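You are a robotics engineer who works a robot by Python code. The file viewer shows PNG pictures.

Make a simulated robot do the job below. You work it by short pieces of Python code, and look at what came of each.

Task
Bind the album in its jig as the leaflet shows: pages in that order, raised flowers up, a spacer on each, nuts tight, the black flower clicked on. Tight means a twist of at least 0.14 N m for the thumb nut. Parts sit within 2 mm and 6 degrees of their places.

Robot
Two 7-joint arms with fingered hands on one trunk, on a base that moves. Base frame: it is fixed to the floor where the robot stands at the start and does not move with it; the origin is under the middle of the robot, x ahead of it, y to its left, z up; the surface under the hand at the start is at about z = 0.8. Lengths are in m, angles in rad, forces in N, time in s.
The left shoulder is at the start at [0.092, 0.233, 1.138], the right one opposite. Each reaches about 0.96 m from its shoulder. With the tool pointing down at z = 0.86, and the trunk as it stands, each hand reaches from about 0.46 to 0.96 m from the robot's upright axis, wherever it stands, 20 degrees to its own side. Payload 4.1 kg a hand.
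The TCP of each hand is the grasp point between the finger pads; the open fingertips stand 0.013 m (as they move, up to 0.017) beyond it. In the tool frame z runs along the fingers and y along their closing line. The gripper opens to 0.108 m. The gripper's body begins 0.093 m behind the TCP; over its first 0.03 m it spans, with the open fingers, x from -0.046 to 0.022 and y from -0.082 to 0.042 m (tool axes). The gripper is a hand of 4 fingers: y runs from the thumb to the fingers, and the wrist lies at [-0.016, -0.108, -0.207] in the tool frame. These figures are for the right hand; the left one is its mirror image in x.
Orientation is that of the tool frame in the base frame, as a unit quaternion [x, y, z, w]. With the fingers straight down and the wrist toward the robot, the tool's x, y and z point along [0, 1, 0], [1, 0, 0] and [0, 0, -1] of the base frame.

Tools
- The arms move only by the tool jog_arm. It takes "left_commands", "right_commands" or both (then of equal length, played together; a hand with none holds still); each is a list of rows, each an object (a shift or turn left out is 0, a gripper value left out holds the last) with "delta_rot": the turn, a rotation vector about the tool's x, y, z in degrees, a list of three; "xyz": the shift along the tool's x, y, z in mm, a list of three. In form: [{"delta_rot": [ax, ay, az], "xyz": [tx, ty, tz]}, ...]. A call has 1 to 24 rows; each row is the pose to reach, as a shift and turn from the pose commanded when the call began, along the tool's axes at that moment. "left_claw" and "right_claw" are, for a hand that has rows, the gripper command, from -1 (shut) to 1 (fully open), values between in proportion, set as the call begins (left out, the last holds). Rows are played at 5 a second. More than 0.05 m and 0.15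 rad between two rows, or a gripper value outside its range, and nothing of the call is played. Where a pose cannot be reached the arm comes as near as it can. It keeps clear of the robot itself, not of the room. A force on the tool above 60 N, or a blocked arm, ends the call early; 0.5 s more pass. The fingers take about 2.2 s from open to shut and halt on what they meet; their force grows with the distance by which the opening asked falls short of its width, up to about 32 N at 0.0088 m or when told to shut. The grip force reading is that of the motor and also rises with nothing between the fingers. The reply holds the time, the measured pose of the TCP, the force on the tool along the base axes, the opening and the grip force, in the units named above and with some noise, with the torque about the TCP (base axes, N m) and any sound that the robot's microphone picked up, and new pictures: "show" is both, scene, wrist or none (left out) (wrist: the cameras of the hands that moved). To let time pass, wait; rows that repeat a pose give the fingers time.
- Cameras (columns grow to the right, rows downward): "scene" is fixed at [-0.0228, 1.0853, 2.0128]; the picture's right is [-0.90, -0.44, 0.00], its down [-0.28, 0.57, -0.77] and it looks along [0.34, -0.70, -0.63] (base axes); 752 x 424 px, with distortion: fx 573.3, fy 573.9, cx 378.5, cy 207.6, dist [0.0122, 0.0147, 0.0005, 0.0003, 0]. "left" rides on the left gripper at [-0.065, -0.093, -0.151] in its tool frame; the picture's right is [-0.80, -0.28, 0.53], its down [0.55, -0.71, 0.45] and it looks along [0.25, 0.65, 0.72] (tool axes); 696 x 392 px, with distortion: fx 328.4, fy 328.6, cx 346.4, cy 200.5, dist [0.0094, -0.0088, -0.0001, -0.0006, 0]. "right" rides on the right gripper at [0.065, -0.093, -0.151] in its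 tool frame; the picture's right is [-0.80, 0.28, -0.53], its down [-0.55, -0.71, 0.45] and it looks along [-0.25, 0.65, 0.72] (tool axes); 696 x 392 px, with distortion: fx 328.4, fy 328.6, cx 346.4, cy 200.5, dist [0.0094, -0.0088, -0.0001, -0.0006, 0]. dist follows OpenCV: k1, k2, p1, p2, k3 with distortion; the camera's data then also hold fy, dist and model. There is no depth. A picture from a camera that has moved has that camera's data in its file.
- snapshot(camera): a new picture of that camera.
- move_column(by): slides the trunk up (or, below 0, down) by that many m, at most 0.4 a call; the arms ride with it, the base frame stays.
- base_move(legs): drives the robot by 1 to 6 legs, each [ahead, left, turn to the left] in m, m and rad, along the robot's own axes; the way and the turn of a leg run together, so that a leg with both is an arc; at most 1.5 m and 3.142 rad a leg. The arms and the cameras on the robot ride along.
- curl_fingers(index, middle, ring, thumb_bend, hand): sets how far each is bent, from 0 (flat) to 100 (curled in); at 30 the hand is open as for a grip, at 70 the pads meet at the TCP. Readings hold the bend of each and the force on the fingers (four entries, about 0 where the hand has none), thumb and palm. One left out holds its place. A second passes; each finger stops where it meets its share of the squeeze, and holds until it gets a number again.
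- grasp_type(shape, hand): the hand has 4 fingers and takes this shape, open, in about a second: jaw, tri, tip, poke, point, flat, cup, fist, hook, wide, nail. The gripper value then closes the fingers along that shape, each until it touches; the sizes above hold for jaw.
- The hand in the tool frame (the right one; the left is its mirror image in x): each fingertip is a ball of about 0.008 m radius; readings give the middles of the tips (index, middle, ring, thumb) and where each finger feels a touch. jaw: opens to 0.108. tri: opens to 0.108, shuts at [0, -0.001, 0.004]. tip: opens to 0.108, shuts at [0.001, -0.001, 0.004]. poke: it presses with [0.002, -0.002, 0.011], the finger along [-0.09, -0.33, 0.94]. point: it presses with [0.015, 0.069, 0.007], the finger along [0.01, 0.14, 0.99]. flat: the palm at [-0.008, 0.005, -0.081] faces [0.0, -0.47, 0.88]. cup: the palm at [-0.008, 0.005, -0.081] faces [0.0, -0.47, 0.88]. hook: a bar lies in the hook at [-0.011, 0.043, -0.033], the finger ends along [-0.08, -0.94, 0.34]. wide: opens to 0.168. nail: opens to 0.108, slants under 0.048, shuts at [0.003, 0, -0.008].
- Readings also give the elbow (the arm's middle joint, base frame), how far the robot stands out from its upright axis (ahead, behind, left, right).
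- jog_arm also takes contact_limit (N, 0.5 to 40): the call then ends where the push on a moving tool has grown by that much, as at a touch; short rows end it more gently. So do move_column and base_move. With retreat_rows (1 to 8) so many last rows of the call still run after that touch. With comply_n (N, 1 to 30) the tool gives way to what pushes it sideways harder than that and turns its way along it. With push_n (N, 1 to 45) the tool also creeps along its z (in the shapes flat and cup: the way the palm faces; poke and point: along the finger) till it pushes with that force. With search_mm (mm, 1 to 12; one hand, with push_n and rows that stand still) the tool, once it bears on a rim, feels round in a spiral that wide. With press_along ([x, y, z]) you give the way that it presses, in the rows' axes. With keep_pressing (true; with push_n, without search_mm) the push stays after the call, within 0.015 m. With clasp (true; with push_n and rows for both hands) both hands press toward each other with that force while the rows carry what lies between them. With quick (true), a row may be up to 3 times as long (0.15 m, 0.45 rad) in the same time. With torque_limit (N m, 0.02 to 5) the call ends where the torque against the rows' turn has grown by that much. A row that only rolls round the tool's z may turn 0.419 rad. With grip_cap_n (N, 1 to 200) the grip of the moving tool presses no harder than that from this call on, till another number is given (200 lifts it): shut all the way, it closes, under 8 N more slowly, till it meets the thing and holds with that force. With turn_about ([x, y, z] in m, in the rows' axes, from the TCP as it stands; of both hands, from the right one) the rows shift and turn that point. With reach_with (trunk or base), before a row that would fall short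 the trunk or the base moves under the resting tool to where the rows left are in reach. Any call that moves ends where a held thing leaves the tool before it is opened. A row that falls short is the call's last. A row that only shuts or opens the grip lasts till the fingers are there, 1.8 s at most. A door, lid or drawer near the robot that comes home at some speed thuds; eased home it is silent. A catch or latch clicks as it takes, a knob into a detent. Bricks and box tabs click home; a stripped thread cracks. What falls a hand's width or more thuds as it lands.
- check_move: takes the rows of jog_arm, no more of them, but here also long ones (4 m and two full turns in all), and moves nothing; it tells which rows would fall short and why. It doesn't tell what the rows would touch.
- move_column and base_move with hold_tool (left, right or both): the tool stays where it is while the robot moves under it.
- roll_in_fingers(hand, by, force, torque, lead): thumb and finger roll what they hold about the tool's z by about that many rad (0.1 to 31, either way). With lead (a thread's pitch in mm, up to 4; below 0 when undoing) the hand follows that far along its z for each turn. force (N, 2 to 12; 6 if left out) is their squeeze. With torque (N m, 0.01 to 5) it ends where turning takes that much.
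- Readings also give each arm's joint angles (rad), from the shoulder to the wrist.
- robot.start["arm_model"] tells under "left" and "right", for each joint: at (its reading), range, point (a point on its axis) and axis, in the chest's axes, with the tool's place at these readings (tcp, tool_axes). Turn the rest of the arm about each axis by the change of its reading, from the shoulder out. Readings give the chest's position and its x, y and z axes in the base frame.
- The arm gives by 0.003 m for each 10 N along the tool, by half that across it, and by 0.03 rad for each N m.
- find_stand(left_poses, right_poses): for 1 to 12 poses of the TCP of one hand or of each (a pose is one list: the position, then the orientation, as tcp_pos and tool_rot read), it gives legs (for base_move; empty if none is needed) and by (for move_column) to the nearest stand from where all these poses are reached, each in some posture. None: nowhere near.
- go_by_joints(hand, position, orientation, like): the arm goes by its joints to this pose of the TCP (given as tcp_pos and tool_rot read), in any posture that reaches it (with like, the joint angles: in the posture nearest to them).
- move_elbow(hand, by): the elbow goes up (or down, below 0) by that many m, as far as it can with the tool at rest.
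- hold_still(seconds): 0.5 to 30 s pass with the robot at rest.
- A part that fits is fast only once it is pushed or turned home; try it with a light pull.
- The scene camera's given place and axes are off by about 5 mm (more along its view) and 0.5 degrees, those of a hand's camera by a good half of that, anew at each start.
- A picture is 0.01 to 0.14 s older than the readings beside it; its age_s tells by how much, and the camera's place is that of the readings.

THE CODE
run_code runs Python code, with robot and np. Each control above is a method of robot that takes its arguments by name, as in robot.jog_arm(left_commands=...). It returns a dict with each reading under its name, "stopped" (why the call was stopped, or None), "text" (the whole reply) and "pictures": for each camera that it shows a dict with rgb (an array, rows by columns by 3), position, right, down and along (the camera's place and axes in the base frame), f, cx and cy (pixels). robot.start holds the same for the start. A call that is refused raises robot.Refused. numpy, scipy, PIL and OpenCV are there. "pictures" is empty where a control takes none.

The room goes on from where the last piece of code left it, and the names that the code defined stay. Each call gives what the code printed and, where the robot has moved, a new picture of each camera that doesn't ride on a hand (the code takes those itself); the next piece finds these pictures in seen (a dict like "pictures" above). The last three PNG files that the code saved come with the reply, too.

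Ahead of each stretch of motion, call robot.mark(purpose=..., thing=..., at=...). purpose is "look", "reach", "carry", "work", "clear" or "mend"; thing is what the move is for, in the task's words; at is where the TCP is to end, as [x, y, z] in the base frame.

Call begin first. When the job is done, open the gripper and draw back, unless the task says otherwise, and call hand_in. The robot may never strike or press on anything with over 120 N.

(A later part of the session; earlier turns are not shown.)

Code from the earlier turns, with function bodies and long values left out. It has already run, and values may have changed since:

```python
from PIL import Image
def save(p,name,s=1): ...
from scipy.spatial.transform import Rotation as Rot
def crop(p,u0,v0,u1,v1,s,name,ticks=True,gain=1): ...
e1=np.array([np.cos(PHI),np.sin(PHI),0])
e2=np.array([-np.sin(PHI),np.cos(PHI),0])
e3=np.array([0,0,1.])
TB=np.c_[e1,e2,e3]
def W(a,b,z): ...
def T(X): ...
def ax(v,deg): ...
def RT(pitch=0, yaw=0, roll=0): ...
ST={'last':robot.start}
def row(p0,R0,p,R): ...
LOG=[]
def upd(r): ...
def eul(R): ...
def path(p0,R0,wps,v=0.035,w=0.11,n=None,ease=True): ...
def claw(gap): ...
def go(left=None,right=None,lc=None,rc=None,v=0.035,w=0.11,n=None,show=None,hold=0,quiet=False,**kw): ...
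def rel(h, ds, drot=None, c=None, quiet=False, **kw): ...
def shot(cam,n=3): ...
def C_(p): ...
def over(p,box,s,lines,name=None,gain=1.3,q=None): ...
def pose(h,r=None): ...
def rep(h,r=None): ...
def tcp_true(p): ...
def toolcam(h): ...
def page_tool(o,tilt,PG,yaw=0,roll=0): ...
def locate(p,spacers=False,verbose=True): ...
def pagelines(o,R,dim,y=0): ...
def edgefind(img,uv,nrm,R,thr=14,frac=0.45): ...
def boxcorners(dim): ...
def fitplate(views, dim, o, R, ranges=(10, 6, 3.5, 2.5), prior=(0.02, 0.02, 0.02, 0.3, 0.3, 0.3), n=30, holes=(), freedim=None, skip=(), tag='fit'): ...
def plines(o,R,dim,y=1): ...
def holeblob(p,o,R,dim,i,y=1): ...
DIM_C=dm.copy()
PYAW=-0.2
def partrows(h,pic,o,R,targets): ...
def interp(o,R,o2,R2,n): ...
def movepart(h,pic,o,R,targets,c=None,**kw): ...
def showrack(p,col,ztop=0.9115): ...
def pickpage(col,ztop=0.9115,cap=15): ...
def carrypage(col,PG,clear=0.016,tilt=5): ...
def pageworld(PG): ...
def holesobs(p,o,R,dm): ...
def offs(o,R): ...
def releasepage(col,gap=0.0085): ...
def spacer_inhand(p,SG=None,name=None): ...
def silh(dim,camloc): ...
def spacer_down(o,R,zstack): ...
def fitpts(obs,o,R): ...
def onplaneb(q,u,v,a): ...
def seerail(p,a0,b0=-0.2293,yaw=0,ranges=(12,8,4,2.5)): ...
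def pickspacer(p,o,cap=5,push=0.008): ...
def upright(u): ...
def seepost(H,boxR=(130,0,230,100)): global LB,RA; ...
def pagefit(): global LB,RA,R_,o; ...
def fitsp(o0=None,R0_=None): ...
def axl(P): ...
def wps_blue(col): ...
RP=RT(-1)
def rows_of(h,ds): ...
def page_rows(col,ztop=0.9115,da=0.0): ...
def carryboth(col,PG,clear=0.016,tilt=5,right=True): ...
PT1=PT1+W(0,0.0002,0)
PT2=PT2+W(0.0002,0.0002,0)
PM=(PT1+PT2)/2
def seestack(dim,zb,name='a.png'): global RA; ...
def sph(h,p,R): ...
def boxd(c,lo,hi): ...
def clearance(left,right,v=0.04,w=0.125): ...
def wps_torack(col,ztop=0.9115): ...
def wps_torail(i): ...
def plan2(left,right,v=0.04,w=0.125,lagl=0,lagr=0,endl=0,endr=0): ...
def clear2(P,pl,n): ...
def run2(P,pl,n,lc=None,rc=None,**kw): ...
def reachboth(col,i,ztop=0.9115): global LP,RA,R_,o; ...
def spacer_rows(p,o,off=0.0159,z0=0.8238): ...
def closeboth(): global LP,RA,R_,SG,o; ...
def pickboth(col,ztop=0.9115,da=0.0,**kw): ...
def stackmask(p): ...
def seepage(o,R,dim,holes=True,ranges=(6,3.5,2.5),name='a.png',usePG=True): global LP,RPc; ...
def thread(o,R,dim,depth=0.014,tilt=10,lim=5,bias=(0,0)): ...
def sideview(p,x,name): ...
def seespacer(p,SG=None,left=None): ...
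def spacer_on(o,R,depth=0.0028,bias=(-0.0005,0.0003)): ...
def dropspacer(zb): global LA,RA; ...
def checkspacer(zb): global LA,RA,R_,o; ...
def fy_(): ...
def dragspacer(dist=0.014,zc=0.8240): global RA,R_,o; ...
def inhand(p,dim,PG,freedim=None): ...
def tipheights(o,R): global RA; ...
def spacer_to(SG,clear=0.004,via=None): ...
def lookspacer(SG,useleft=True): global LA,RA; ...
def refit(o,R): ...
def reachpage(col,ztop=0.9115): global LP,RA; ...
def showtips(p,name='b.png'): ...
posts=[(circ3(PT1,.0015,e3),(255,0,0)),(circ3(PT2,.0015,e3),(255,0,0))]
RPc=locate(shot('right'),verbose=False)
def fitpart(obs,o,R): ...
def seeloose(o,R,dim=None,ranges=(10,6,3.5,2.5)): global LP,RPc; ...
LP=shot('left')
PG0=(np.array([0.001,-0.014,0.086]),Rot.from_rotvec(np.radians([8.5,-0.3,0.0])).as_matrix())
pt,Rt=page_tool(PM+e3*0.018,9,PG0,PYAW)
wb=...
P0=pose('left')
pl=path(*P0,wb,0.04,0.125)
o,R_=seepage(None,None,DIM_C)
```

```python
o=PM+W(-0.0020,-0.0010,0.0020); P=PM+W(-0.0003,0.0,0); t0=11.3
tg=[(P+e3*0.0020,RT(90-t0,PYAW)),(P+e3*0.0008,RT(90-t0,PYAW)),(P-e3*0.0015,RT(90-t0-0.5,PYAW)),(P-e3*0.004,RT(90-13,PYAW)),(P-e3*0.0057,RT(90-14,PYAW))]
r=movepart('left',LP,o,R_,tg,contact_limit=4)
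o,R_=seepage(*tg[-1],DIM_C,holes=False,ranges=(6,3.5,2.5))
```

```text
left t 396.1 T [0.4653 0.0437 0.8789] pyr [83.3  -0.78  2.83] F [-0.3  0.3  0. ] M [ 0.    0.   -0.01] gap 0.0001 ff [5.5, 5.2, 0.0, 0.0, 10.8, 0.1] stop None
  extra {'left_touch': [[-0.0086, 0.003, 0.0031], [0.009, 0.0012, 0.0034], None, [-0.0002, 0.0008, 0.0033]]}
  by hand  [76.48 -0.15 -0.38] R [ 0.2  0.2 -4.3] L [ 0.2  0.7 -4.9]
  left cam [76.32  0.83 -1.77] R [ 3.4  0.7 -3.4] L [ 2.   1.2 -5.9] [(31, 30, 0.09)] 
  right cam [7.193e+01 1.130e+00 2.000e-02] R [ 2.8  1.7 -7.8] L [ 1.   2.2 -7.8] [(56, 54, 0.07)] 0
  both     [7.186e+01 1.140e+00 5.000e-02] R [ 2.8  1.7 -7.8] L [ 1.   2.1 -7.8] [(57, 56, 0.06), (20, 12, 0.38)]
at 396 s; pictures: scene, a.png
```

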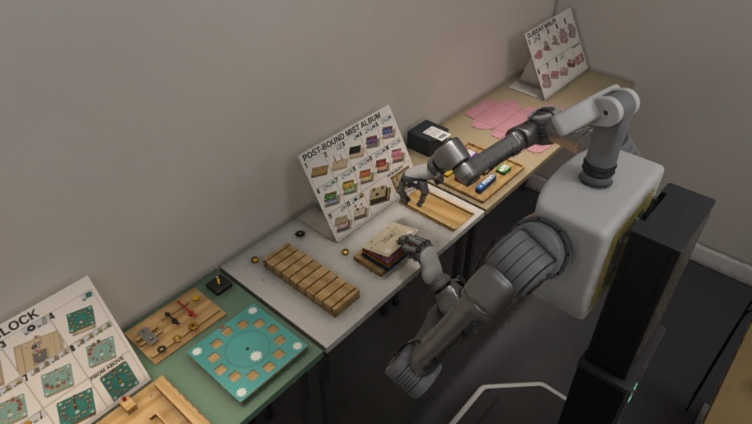

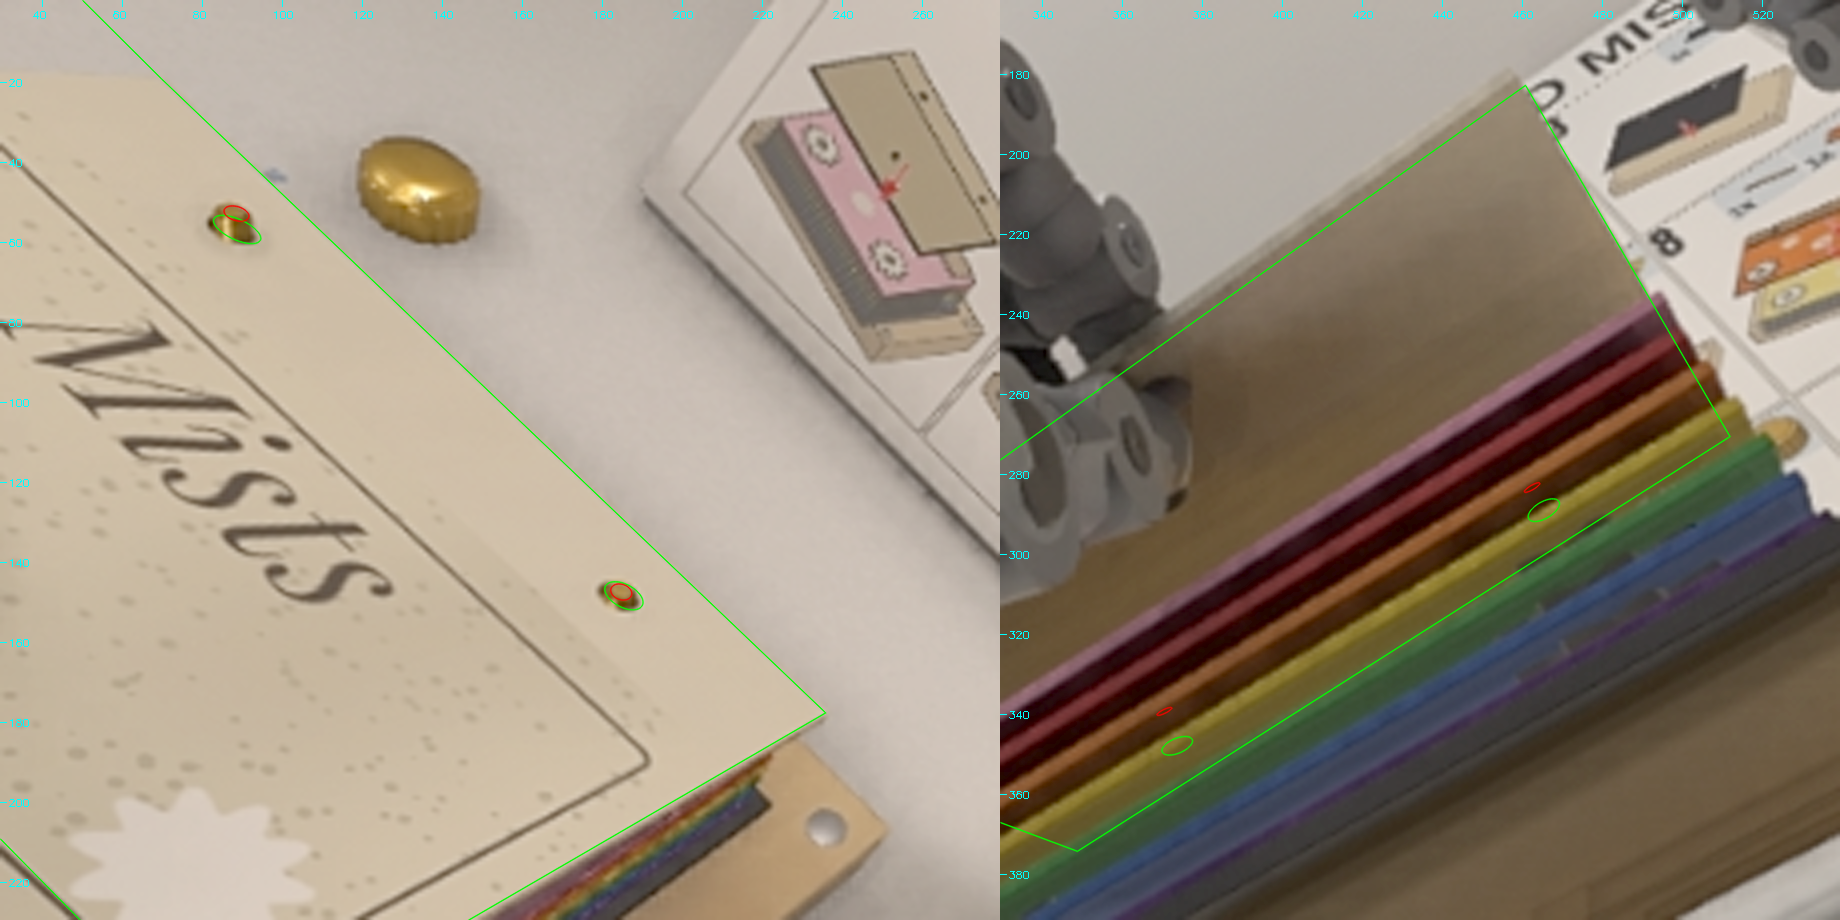

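```python
robot.mark(purpose='clear',thing='front cover',at=list(W(0.42,0.055,0.90)))
r=rel('left',[(0,0,0)]*3,c=claw(0.0095))
RPc=locate(shot('right'),verbose=False); showtips(RPc)
save(RPc,'a.png',2)
```

```text
left t 398.0 T [0.4653 0.0438 0.8789] pyr [83.3  -0.77  2.82] F [-0.2  0.  -0.4] M [0.02 0.01 0.03] gap 0.0115 ff [0.1, 0.1, 0.0, 0.0, 0.1, 0.0] stop None
at 398 s; pictures: scene, b.png, a.png
```

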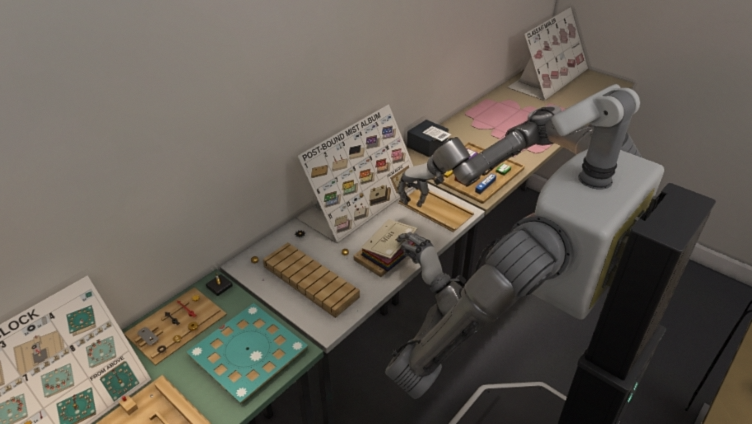

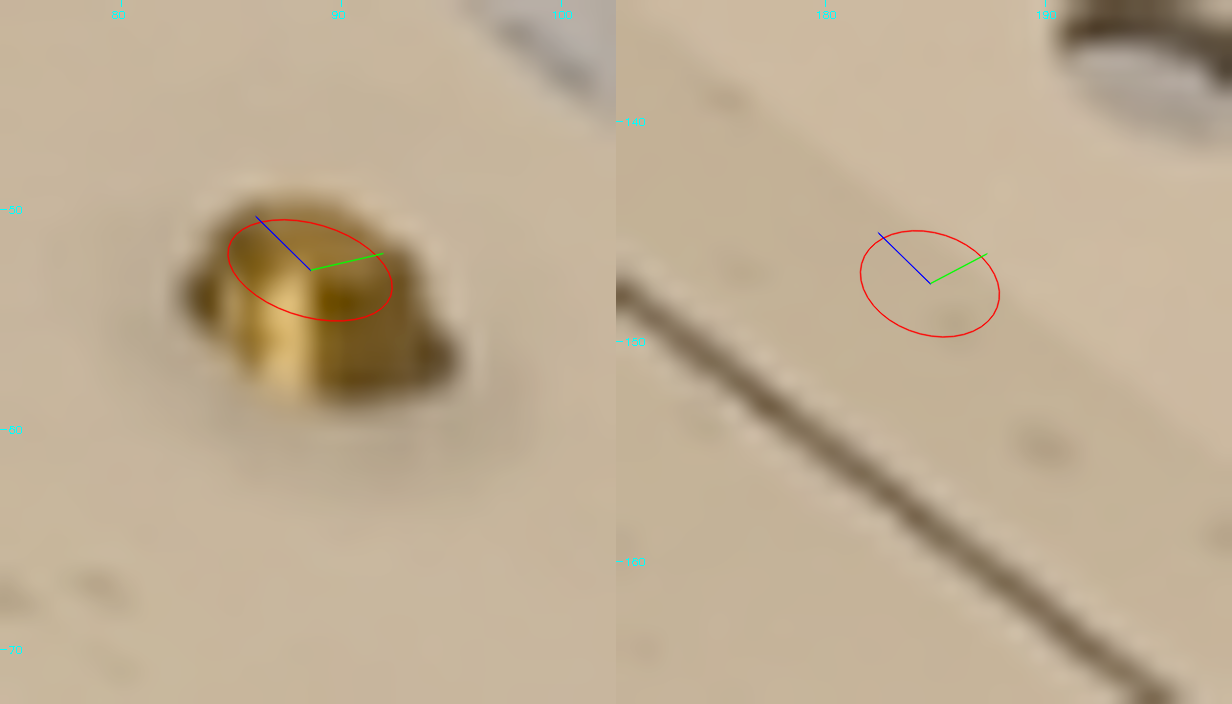

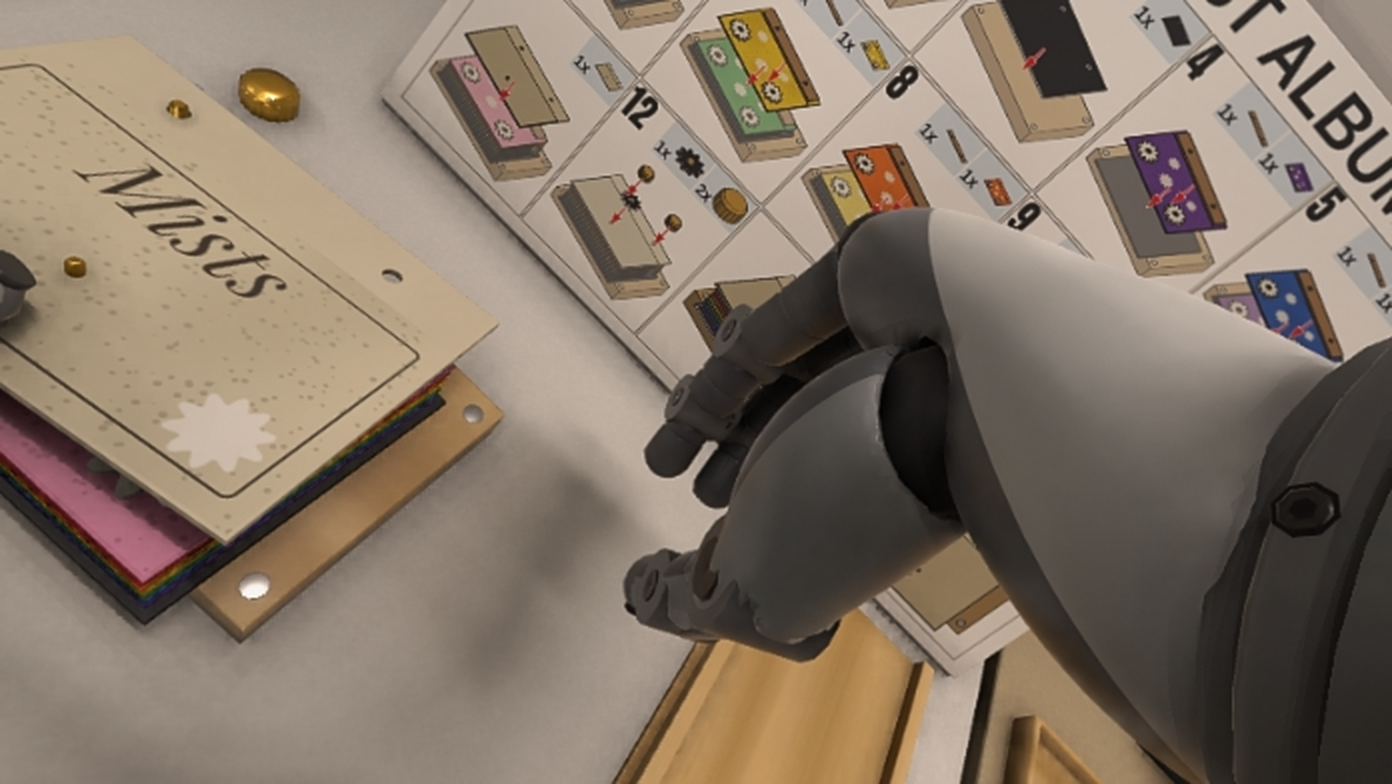

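```python
LP=locate(shot('left'),verbose=False); qR,qL=C_(RPc),C_(LP); w,d,h,t=DIM_C
obs=[(qR,(.04,t,0),(89,55.5)),(qR,(-.04,t,0),(195.7,137.6)),(qR,(-w/2,t,h),(248.5,162.5)),(qR,(w/2,t,h),(65,18)),(qR,(-w/2,t,h-d),(114,270))]
o,R_=fitpart(obs,PM,RT(80,6,-3)); print(eul(R_),offs(o,R_))
o,R_=seeloose(o,R_,DIM_C,ranges=(4,2.5))
```

```text
res [ 0.1  0.4 -0.1  1.   0.3 -0.6 -0.1 -0.5 -0.1 -0.2]
[80.48  6.22 -3.21] R [10.1  1.8 -2.2] L [ 1.2  1.7 -6.7]
[81.94  6.13 -3.98] R [10.2  2.3 -1.4] L [ 1.5  2.1 -7. ] [(49, 48, 0.12), (23, 22, 0.12)]
in hand [  3.6 -10.8  91.1] [ 1.3  6.  -7.5]
tips on page [[-6.5, 19.4, -88.6], [11.5, 22.4, -87.2], [7.0, -3.8, -88.2]]
at 398 s; pictures: a.png
```

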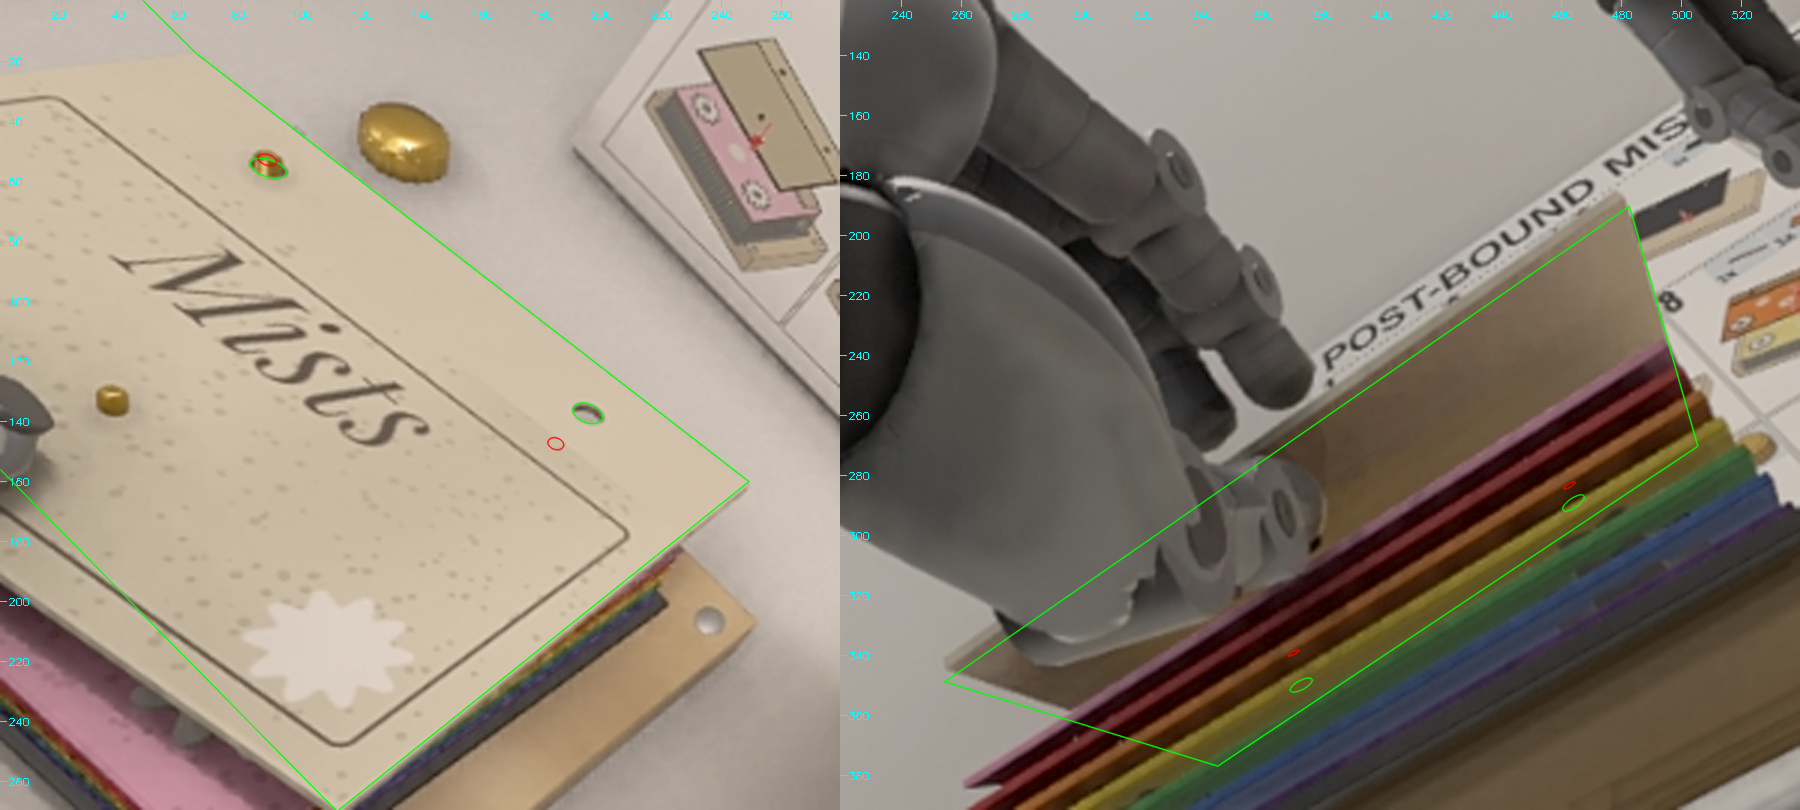

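```python
robot.mark(purpose='mend',thing='front cover',at=list(pose('left')[0]+W(-0.001,0.012,0)))
r=rel('left',[(-0.0002,0.002,0),(-0.0006,0.0055,0),(-0.001,0.009,0)],contact_limit=4)
hl=o+R_@np.array([.04,0,0]); R1=ax(e3,-4)@R_; o,R_=seeloose(hl-R1@np.array([.04,0,0]),R1,DIM_C)
```

```text
left t 399.2 T [0.4647 0.0522 0.8766] pyr [83.27 -0.58  2.8 ] F [0.4 0.2 0.6] M [-0.    0.01 -0.01] gap 0.0118 ff [0.1, 0.1, 0.0, 0.1, 0.0, 0.0] stop None
[84.3   4.45 -3.73] R [4.9 1.4 1.9] L [-1.5  1.5 -3.3] [(46, 45, 0.16), (26, 23, 0.18)]
in hand [-5.3 -6.4 87.9] [-1.   4.4 -7. ]
tips on page [[0.1, 19.5, -83.6], [18.1, 22.3, -82.7], [11.7, -4.9, -83.7]]
at 399 s; pictures: scene, a.png
```

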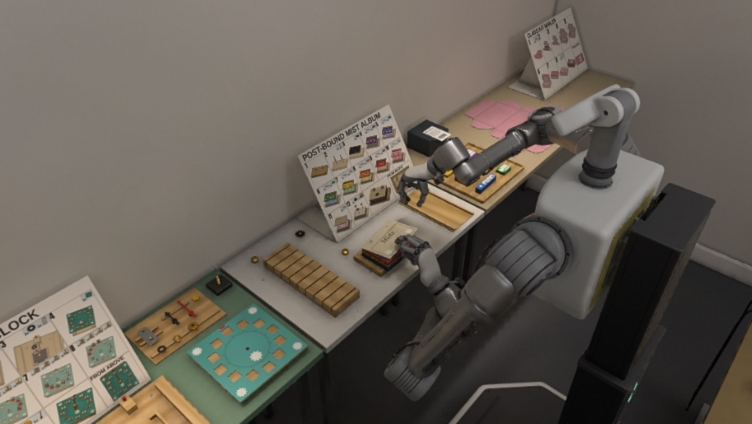

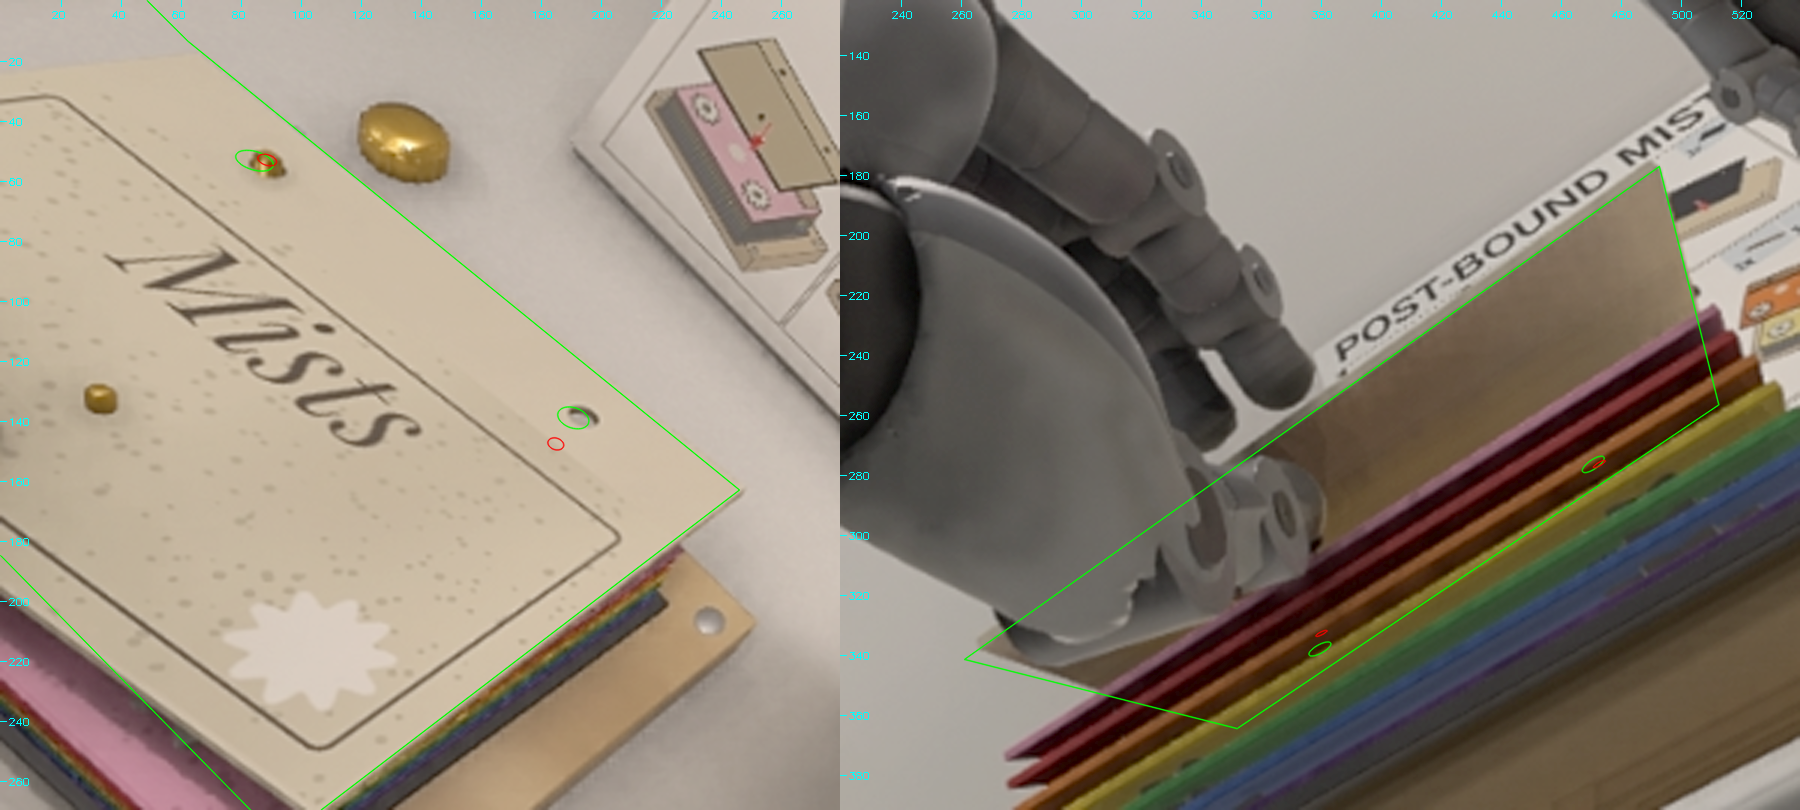

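```python
def about(h,P,steps,shifts=None,c=None,**kw):
    # steps: table-frame rotation vectors (deg) about the base point P
    p,R=pose(h); rows=[]
    for i,s in enumerate(steps):
        D=Rot.from_rotvec(TB@np.radians(np.array(s,float))).as_matrix(); d=TB@np.array(shifts[i],float) if shifts is not None else 0
        rows.append(row(p,R,P+D@(p-P)+d,D@R))
    a={h+'_commands':rows}
    if c is not None: a[h+'_claw']=c
    r=upd(robot.jog_arm(**a,**kw)); rep(h); return r
p,R=pose('left'); Pth=p+R@np.array(ST['last']['left_fingertips'][3])
r=about('left',Pth,[(-3.5,0.8,0),(-7.5,1.8,0)],shifts=[(0.0005,0,0.0005),(0.001,0,0.001)],contact_limit=4,grip_cap_n=5)
r=rel('left',[(0,0,0)]*4,c=-1); print(r['left_fingertips'])
def seecover(o,R,pts=None):
    global LP,RPc
    LP=locate(shot('left'),verbose=False); RPc=locate(shot('right'),verbose=False); qR,qL=C_(RPc),C_(LP); best=[]
    for dp,dr,dy in((0,0,0),(-2,0,0),(0,-2,0),(0,2,0),(2,0,0),(0,0,1.5),(0,0,-1.5)):
        hl=o+R@np.array([.04,0,0]); R1=ax(e3,dy)@ax(e1,dr)@ax(-e2,dp)@R; o1=hl-R1@np.array([.04,0,0])
        oo,RR,_,s=fitplate([(RPc,qR,None),(LP,qL,stackmask(LP))],DIM_C,o1,R1,ranges=(6,3.5,2.5),prior=(.001,.002,.001,.08,.08,.08))
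        hl2=oo+RR@np.array([.04,DIM_C[3],0])
        best.append((sum(x[1] for x in s)-8*np.linalg.norm((hl2-PT1)[:2])*1000,oo,RR,s))
    _,o,R,s=max(best,key=lambda x:x[0]); print(eul(R),offs(o,R),s)
    hl=plines(o,R,DIM_C)[1:]
    Image.fromarray(np.hstack([over(RPc,(0,0,280,290),3,hl+posts,gain=1.3),over(LP,(220,102,540,392),3,plines(o,R,DIM_C,0)+posts,gain=1.5)])).save('a.png')
    tp,tR=tcp_true(LP); print('in hand',(tR.T@(o-tp)*1000).round(1),np.degrees(Rot.from_matrix(tR.T@R).as_rotvec()).round(1))
    print('tips on page',[((R.T@(tp+tR@np.array(ST['last']['left_fingertips'][i])-o))*1000).round(1).tolist() for i in(0,1,3)])
    return o,R
R1=RT(80,5,-4); o,R_=seecover(PT1+W(0.0005,0.001,-0.006)-R1@np.array([.04,0,0]),R1)
```

```text
left t 400.2 T [0.465  0.0556 0.879 ] pyr [81.52 -0.8  -4.7 ] F [-0.7  1.  -0.5] M [-0.01  0.05 -0.01] gap 0.0118 ff [0.1, 0.0, 0.0, 0.1, 0.1, 0.0] stop None
left t 402.7 T [0.4647 0.0556 0.879 ] pyr [81.55 -0.8  -4.65] F [-0.5 -0.2 -0.1] M [-0.01  0.01 -0.03] gap 0.0001 ff [2.2, 1.9, 0.0, 0.0, 4.3, 0.0] stop None
  extra {'left_touch': [[-0.0085, 0.0005, 0.0032], [0.0105, 0.0002, 0.0046], None, [-0.0007, -0.0033, 0.0024]]}
[[-0.0087, 0.0024, 0.004], [0.0108, 0.0032, 0.0032], [0.0269, -0.0071, -0.0669], [-0.0006, -0.0059, 0.0034]]
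[83.44  8.51 -4.2 ] R [10.3  0.9  3. ] L [-1.7  0.3 -2.8] [(53, 43, 0.27), (27, 12, 0.77)]
in hand [-6.4 -4.2 90.3] [-2.6  9.3 -0.6]
tips on page [[11.6, 10.5, -85.2], [31.0, 11.5, -82.8], [19.8, 2.3, -84.8]]
at 403 s; pictures: scene, a.png
```

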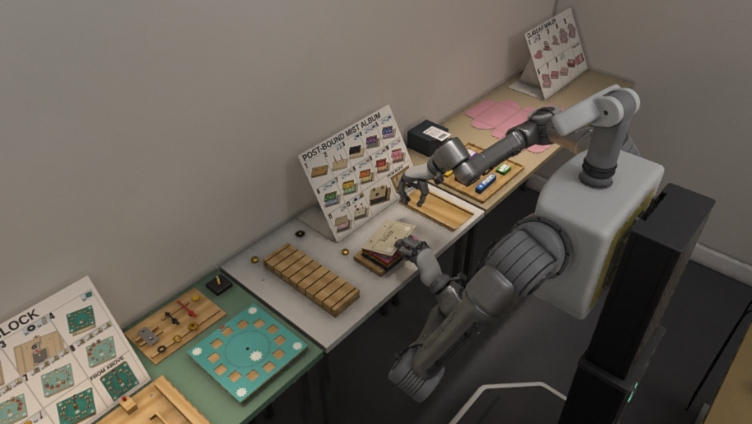

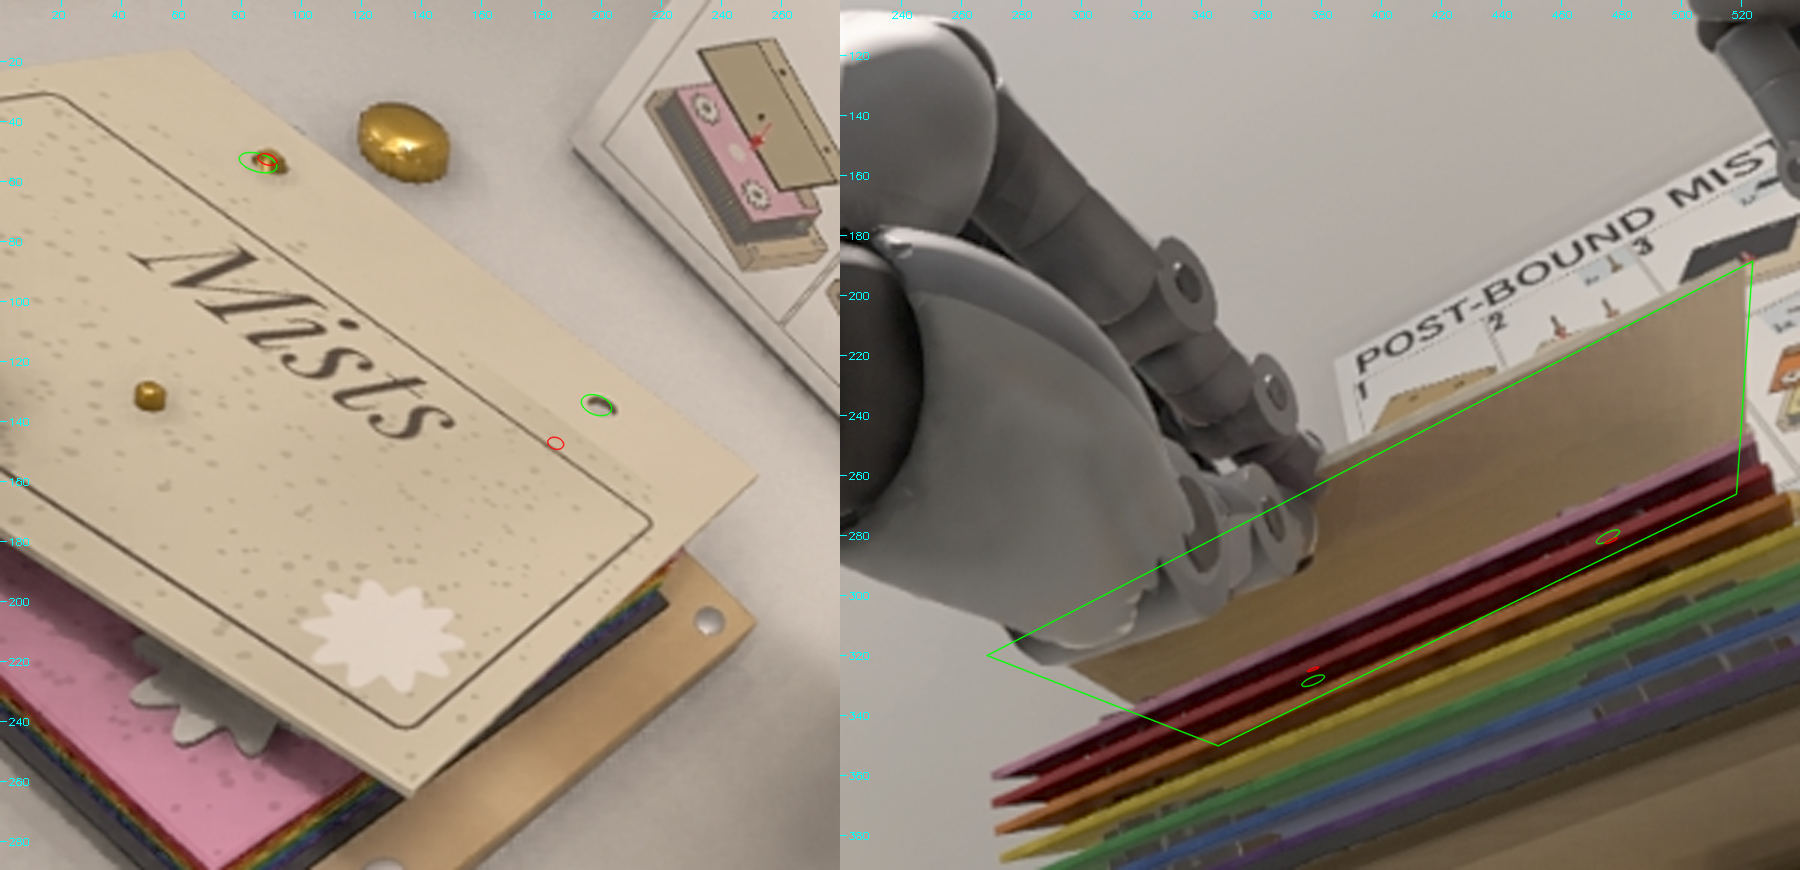

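```python
crop(LP,320,225,400,305,11,'a.png',gain=1.6)
ims=[crop(RPc,u-12,v-12,u+12,v+12,16,None) for u,v in((89,53),(199,135),(252,159),(63,17),(137,263))]+[crop(LP,510,177,534,201,16,None)]
Image.fromarray(np.vstack([np.hstack(ims[:3]),np.hstack(ims[3:])])).save('b.png')
crop(shot('scene',5),350,205,450,290,10,'c.png',gain=1.3)
```

```text
at 403 s; pictures: a.png, b.png, c.png
```

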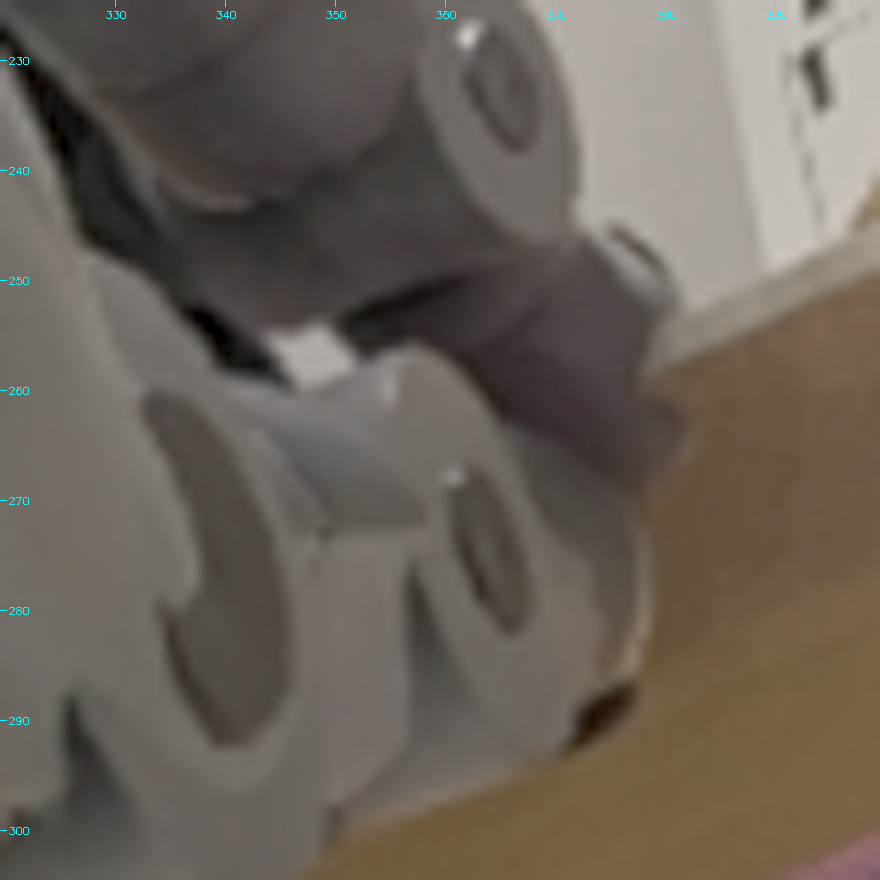

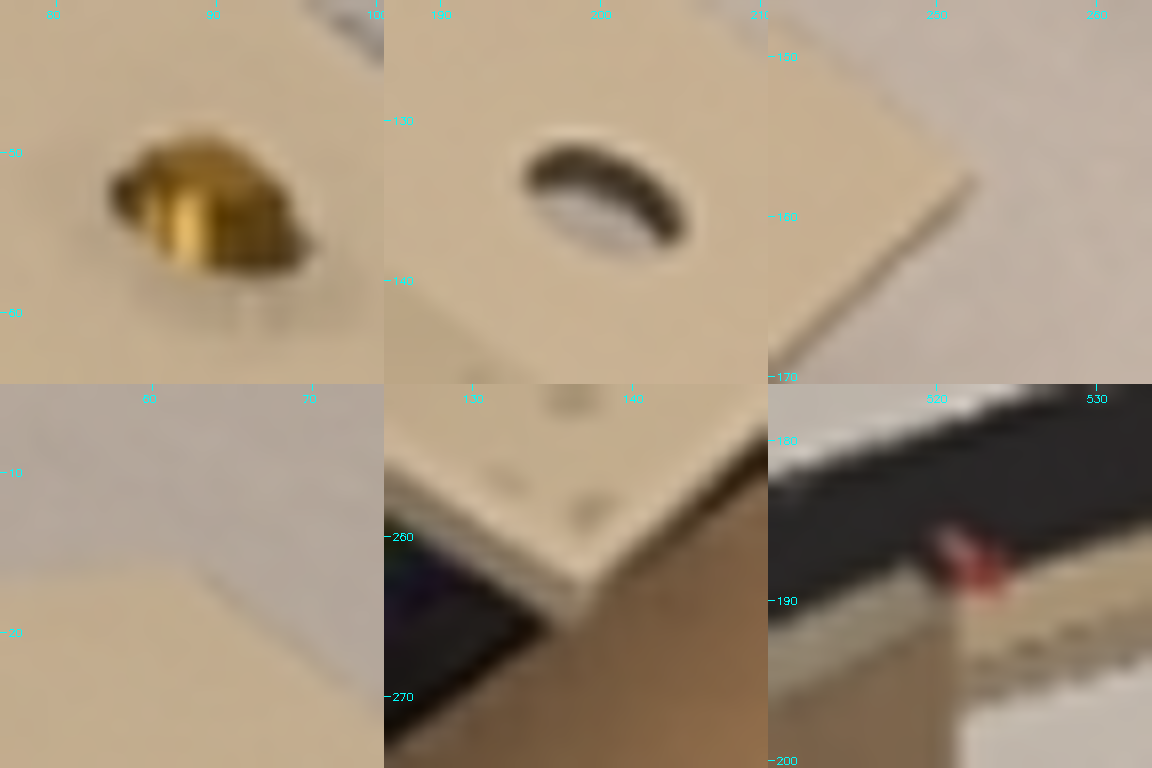

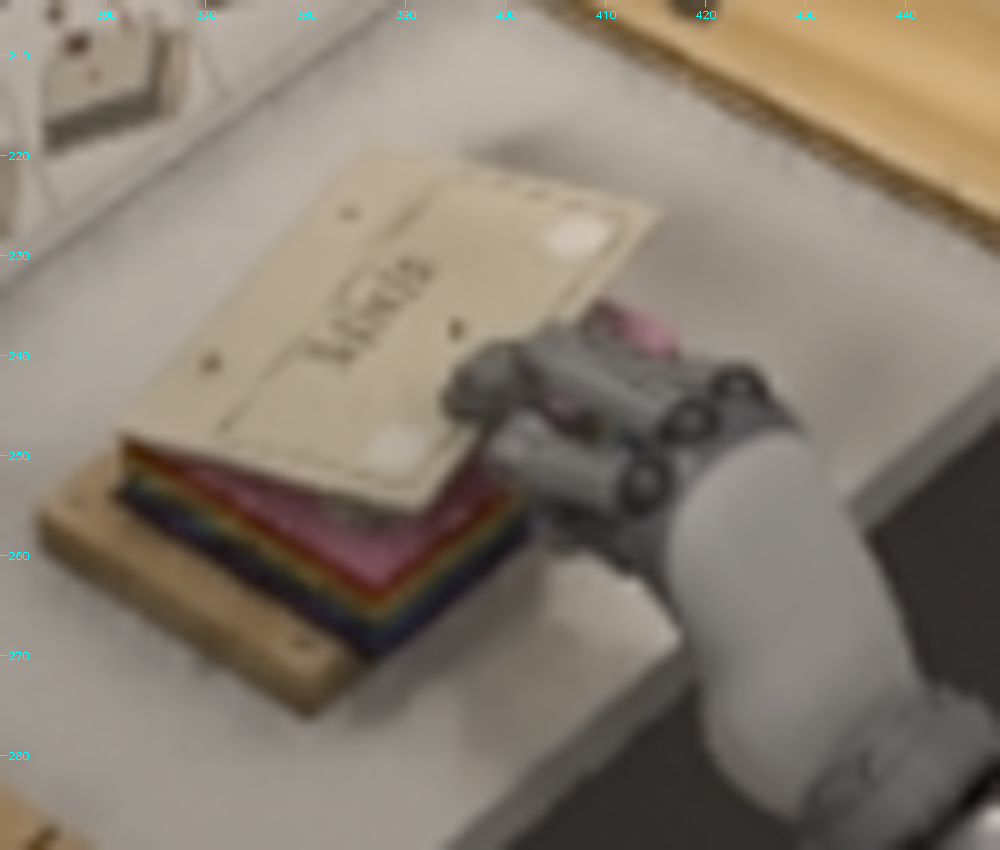

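```python
qR,qL=C_(RPc),C_(LP); w,d,h,t=DIM_C
obs=[(qR,(.04,t,0),(89.7,54.3)),(qR,(-.04,t,0),(200.2,135.0)),(qR,(-w/2,t,h),(252.3,157.6)),(qR,(w/2,t,h),(62.3,15.8)),(qR,(-w/2,t,h-d),(137.2,262.6)),(qL,(-w/2,t,h-d),(518.3,187.7)),(qL,(-w/2,0,h-d),(521,190.8))]
o,R_=fitpart(obs,PM,RT(80,8,-3)); print(eul(R_),offs(o,R_))
tp,tR=tcp_true(LP); print('in hand',(tR.T@(o-tp)*1000).round(1),np.degrees(Rot.from_matrix(tR.T@R_).as_rotvec()).round(1))
print('tips on page',[((R_.T@(tp+tR@np.array(ST['last']['left_fingertips'][i])-o))*1000).round(1).tolist() for i in(0,1,3)])
print('right post tip on page',(R_.T@(PT2-o)*1000).round(1))
for l in LOG[-9:]: print(l['t'],l['left_bend'],l['left_finger_force'],l['left_finger forces'],[l['left_fingertips'][i] for i in (0,1,3)])
```

```text
res [ 0.2 -0.1  0.2  0.4  0.2 -0.1 -0.3 -0.  -0.3 -0.4  0.3  0.2 -0.  -0.2]
[78.17  9.12 -2.26] R [14.5  2.2 -2.4] L [ 1.6  1.6 -5.6]
in hand [-4.7 -7.5 94.6] [ 2.8 10.2  0.7]
tips on page [[12.3, 5.5, -90.2], [31.7, 6.1, -87.6], [20.3, -2.9, -89.0]]
right post tip on page [-40.   -0.6 -14.8]
386.8 [68.0, 67.0, 95.0, 67.0] 0.2 [0.0, 0.0, 0.0, 0.0, 0.0, 0.0] [[-0.009, 0.0115, 0.0039], [0.0096, 0.0118, 0.0041], [-0.0002, -0.0128, 0.003]]
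388.3 [70.0, 70.0, 100.0, 71.0] 13.6 [6.0, 6.6, 0.1, 0.1, 12.3, 0.0] [[-0.0088, 0.0067, 0.0037], [0.0101, 0.0063, 0.0042], [-0.0009, -0.0073, 0.0033]]
392.7 [70.0, 70.0, 100.0, 71.0] 14.0 [6.4, 5.5, 0.0, 0.0, 12.2, 0.1] [[-0.0088, 0.0067, 0.0037], [0.0089, 0.0062, 0.0038], [-0.0009, -0.0073, 0.0033]]
393.8 [70.0, 70.0, 100.0, 71.0] 14.0 [6.1, 5.3, 0.0, 0.0, 11.7, 0.0] [[-0.0088, 0.0067, 0.0037], [0.0089, 0.0062, 0.0038], [-0.0009, -0.0073, 0.0033]]
396.1 [70.0, 71.0, 100.0, 71.0] 13.6 [5.5, 5.2, 0.0, 0.0, 10.8, 0.1] [[-0.0093, 0.006, 0.0041], [0.0097, 0.005, 0.0038], [-0.0016, -0.0034, 0.0016]]
398.0 [67.0, 67.0, 96.0, 65.0] 0.0 [0.1, 0.1, 0.0, 0.0, 0.1, 0.0] [[-0.0094, 0.0119, 0.0041], [0.0089, 0.0125, 0.0036], [0.0009, -0.0129, 0.0027]]
399.2 [67.0, 67.0, 95.0, 65.0] 0.0 [0.1, 0.1, 0.0, 0.1, 0.0, 0.0] [[-0.0094, 0.0119, 0.0041], [0.0089, 0.0125, 0.0036], [-0.0008, -0.0137, 0.0037]]
400.2 [67.0, 67.0, 95.0, 65.0] 0.1 [0.1, 0.0, 0.0, 0.1, 0.1, 0.0] [[-0.0094, 0.0119, 0.0041], [0.0089, 0.0125, 0.0036], [-0.0008, -0.0137, 0.0037]]
402.7 [70.0, 71.0, 100.0, 70.0] 4.8 [2.2, 1.9, 0.0, 0.0, 4.3, 0.0] [[-0.0087, 0.0024, 0.004], [0.0108, 0.0032, 0.0032], [-0.0006, -0.0059, 0.0034]]
at 403 s; pictures: none, as the robot has not moved
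```

```python
def coverpts(o,R):
    # cover pose from its holes and corners, found near their predicted places
    return seecover(o,R)
p,R=pose('left'); tp,tR=tcp_true(LP); Pv=o+R_@np.array([.04,0,0])+(p-tp)
robot.mark(purpose='mend',thing='front cover',at=list(p+W(-0.004,0.013,0)))
r=about('left',Pv,[(0,0,-1.8),(0,0,-4.6),(0,0,-7.2),(0,0,-8.6)],shifts=[(0,0,0),(-0.0003,-0.0004,0),(-0.0006,-0.0008,0),(-0.0008,-0.001,0)],contact_limit=4); print(r['left_fingertips'])
LP=locate(shot('left'),verbose=False); RPc=locate(shot('right'),verbose=False)
Image.fromarray(np.hstack([over(RPc,(0,0,280,290),3,posts,gain=1.3),over(LP,(220,102,540,392),3,posts,gain=1.5)])).save('a.png'); showtips(RPc)
```

```text
left t 404.0 T [0.4607 0.0677 0.8785] pyr [81.49 -9.27 -4.86] F [-0.6 -0.9 -0.3] M [0.01 0.03 0.  ] gap 0.0001 ff [1.9, 1.8, 0.0, 0.1, 3.9, 0.0] stop None
  extra {'left_touch': [[-0.0093, -0.0003, 0.0043], [0.0099, -0.0008, 0.0038], None, [-0.0008, -0.0036, 0.0028]]}
[[-0.0083, 0.0031, 0.0041], [0.0108, 0.0032, 0.0032], [0.0267, -0.0056, -0.0692], [-0.0006, -0.0059, 0.0034]]
at 404 s; pictures: scene, a.png, b.png
```

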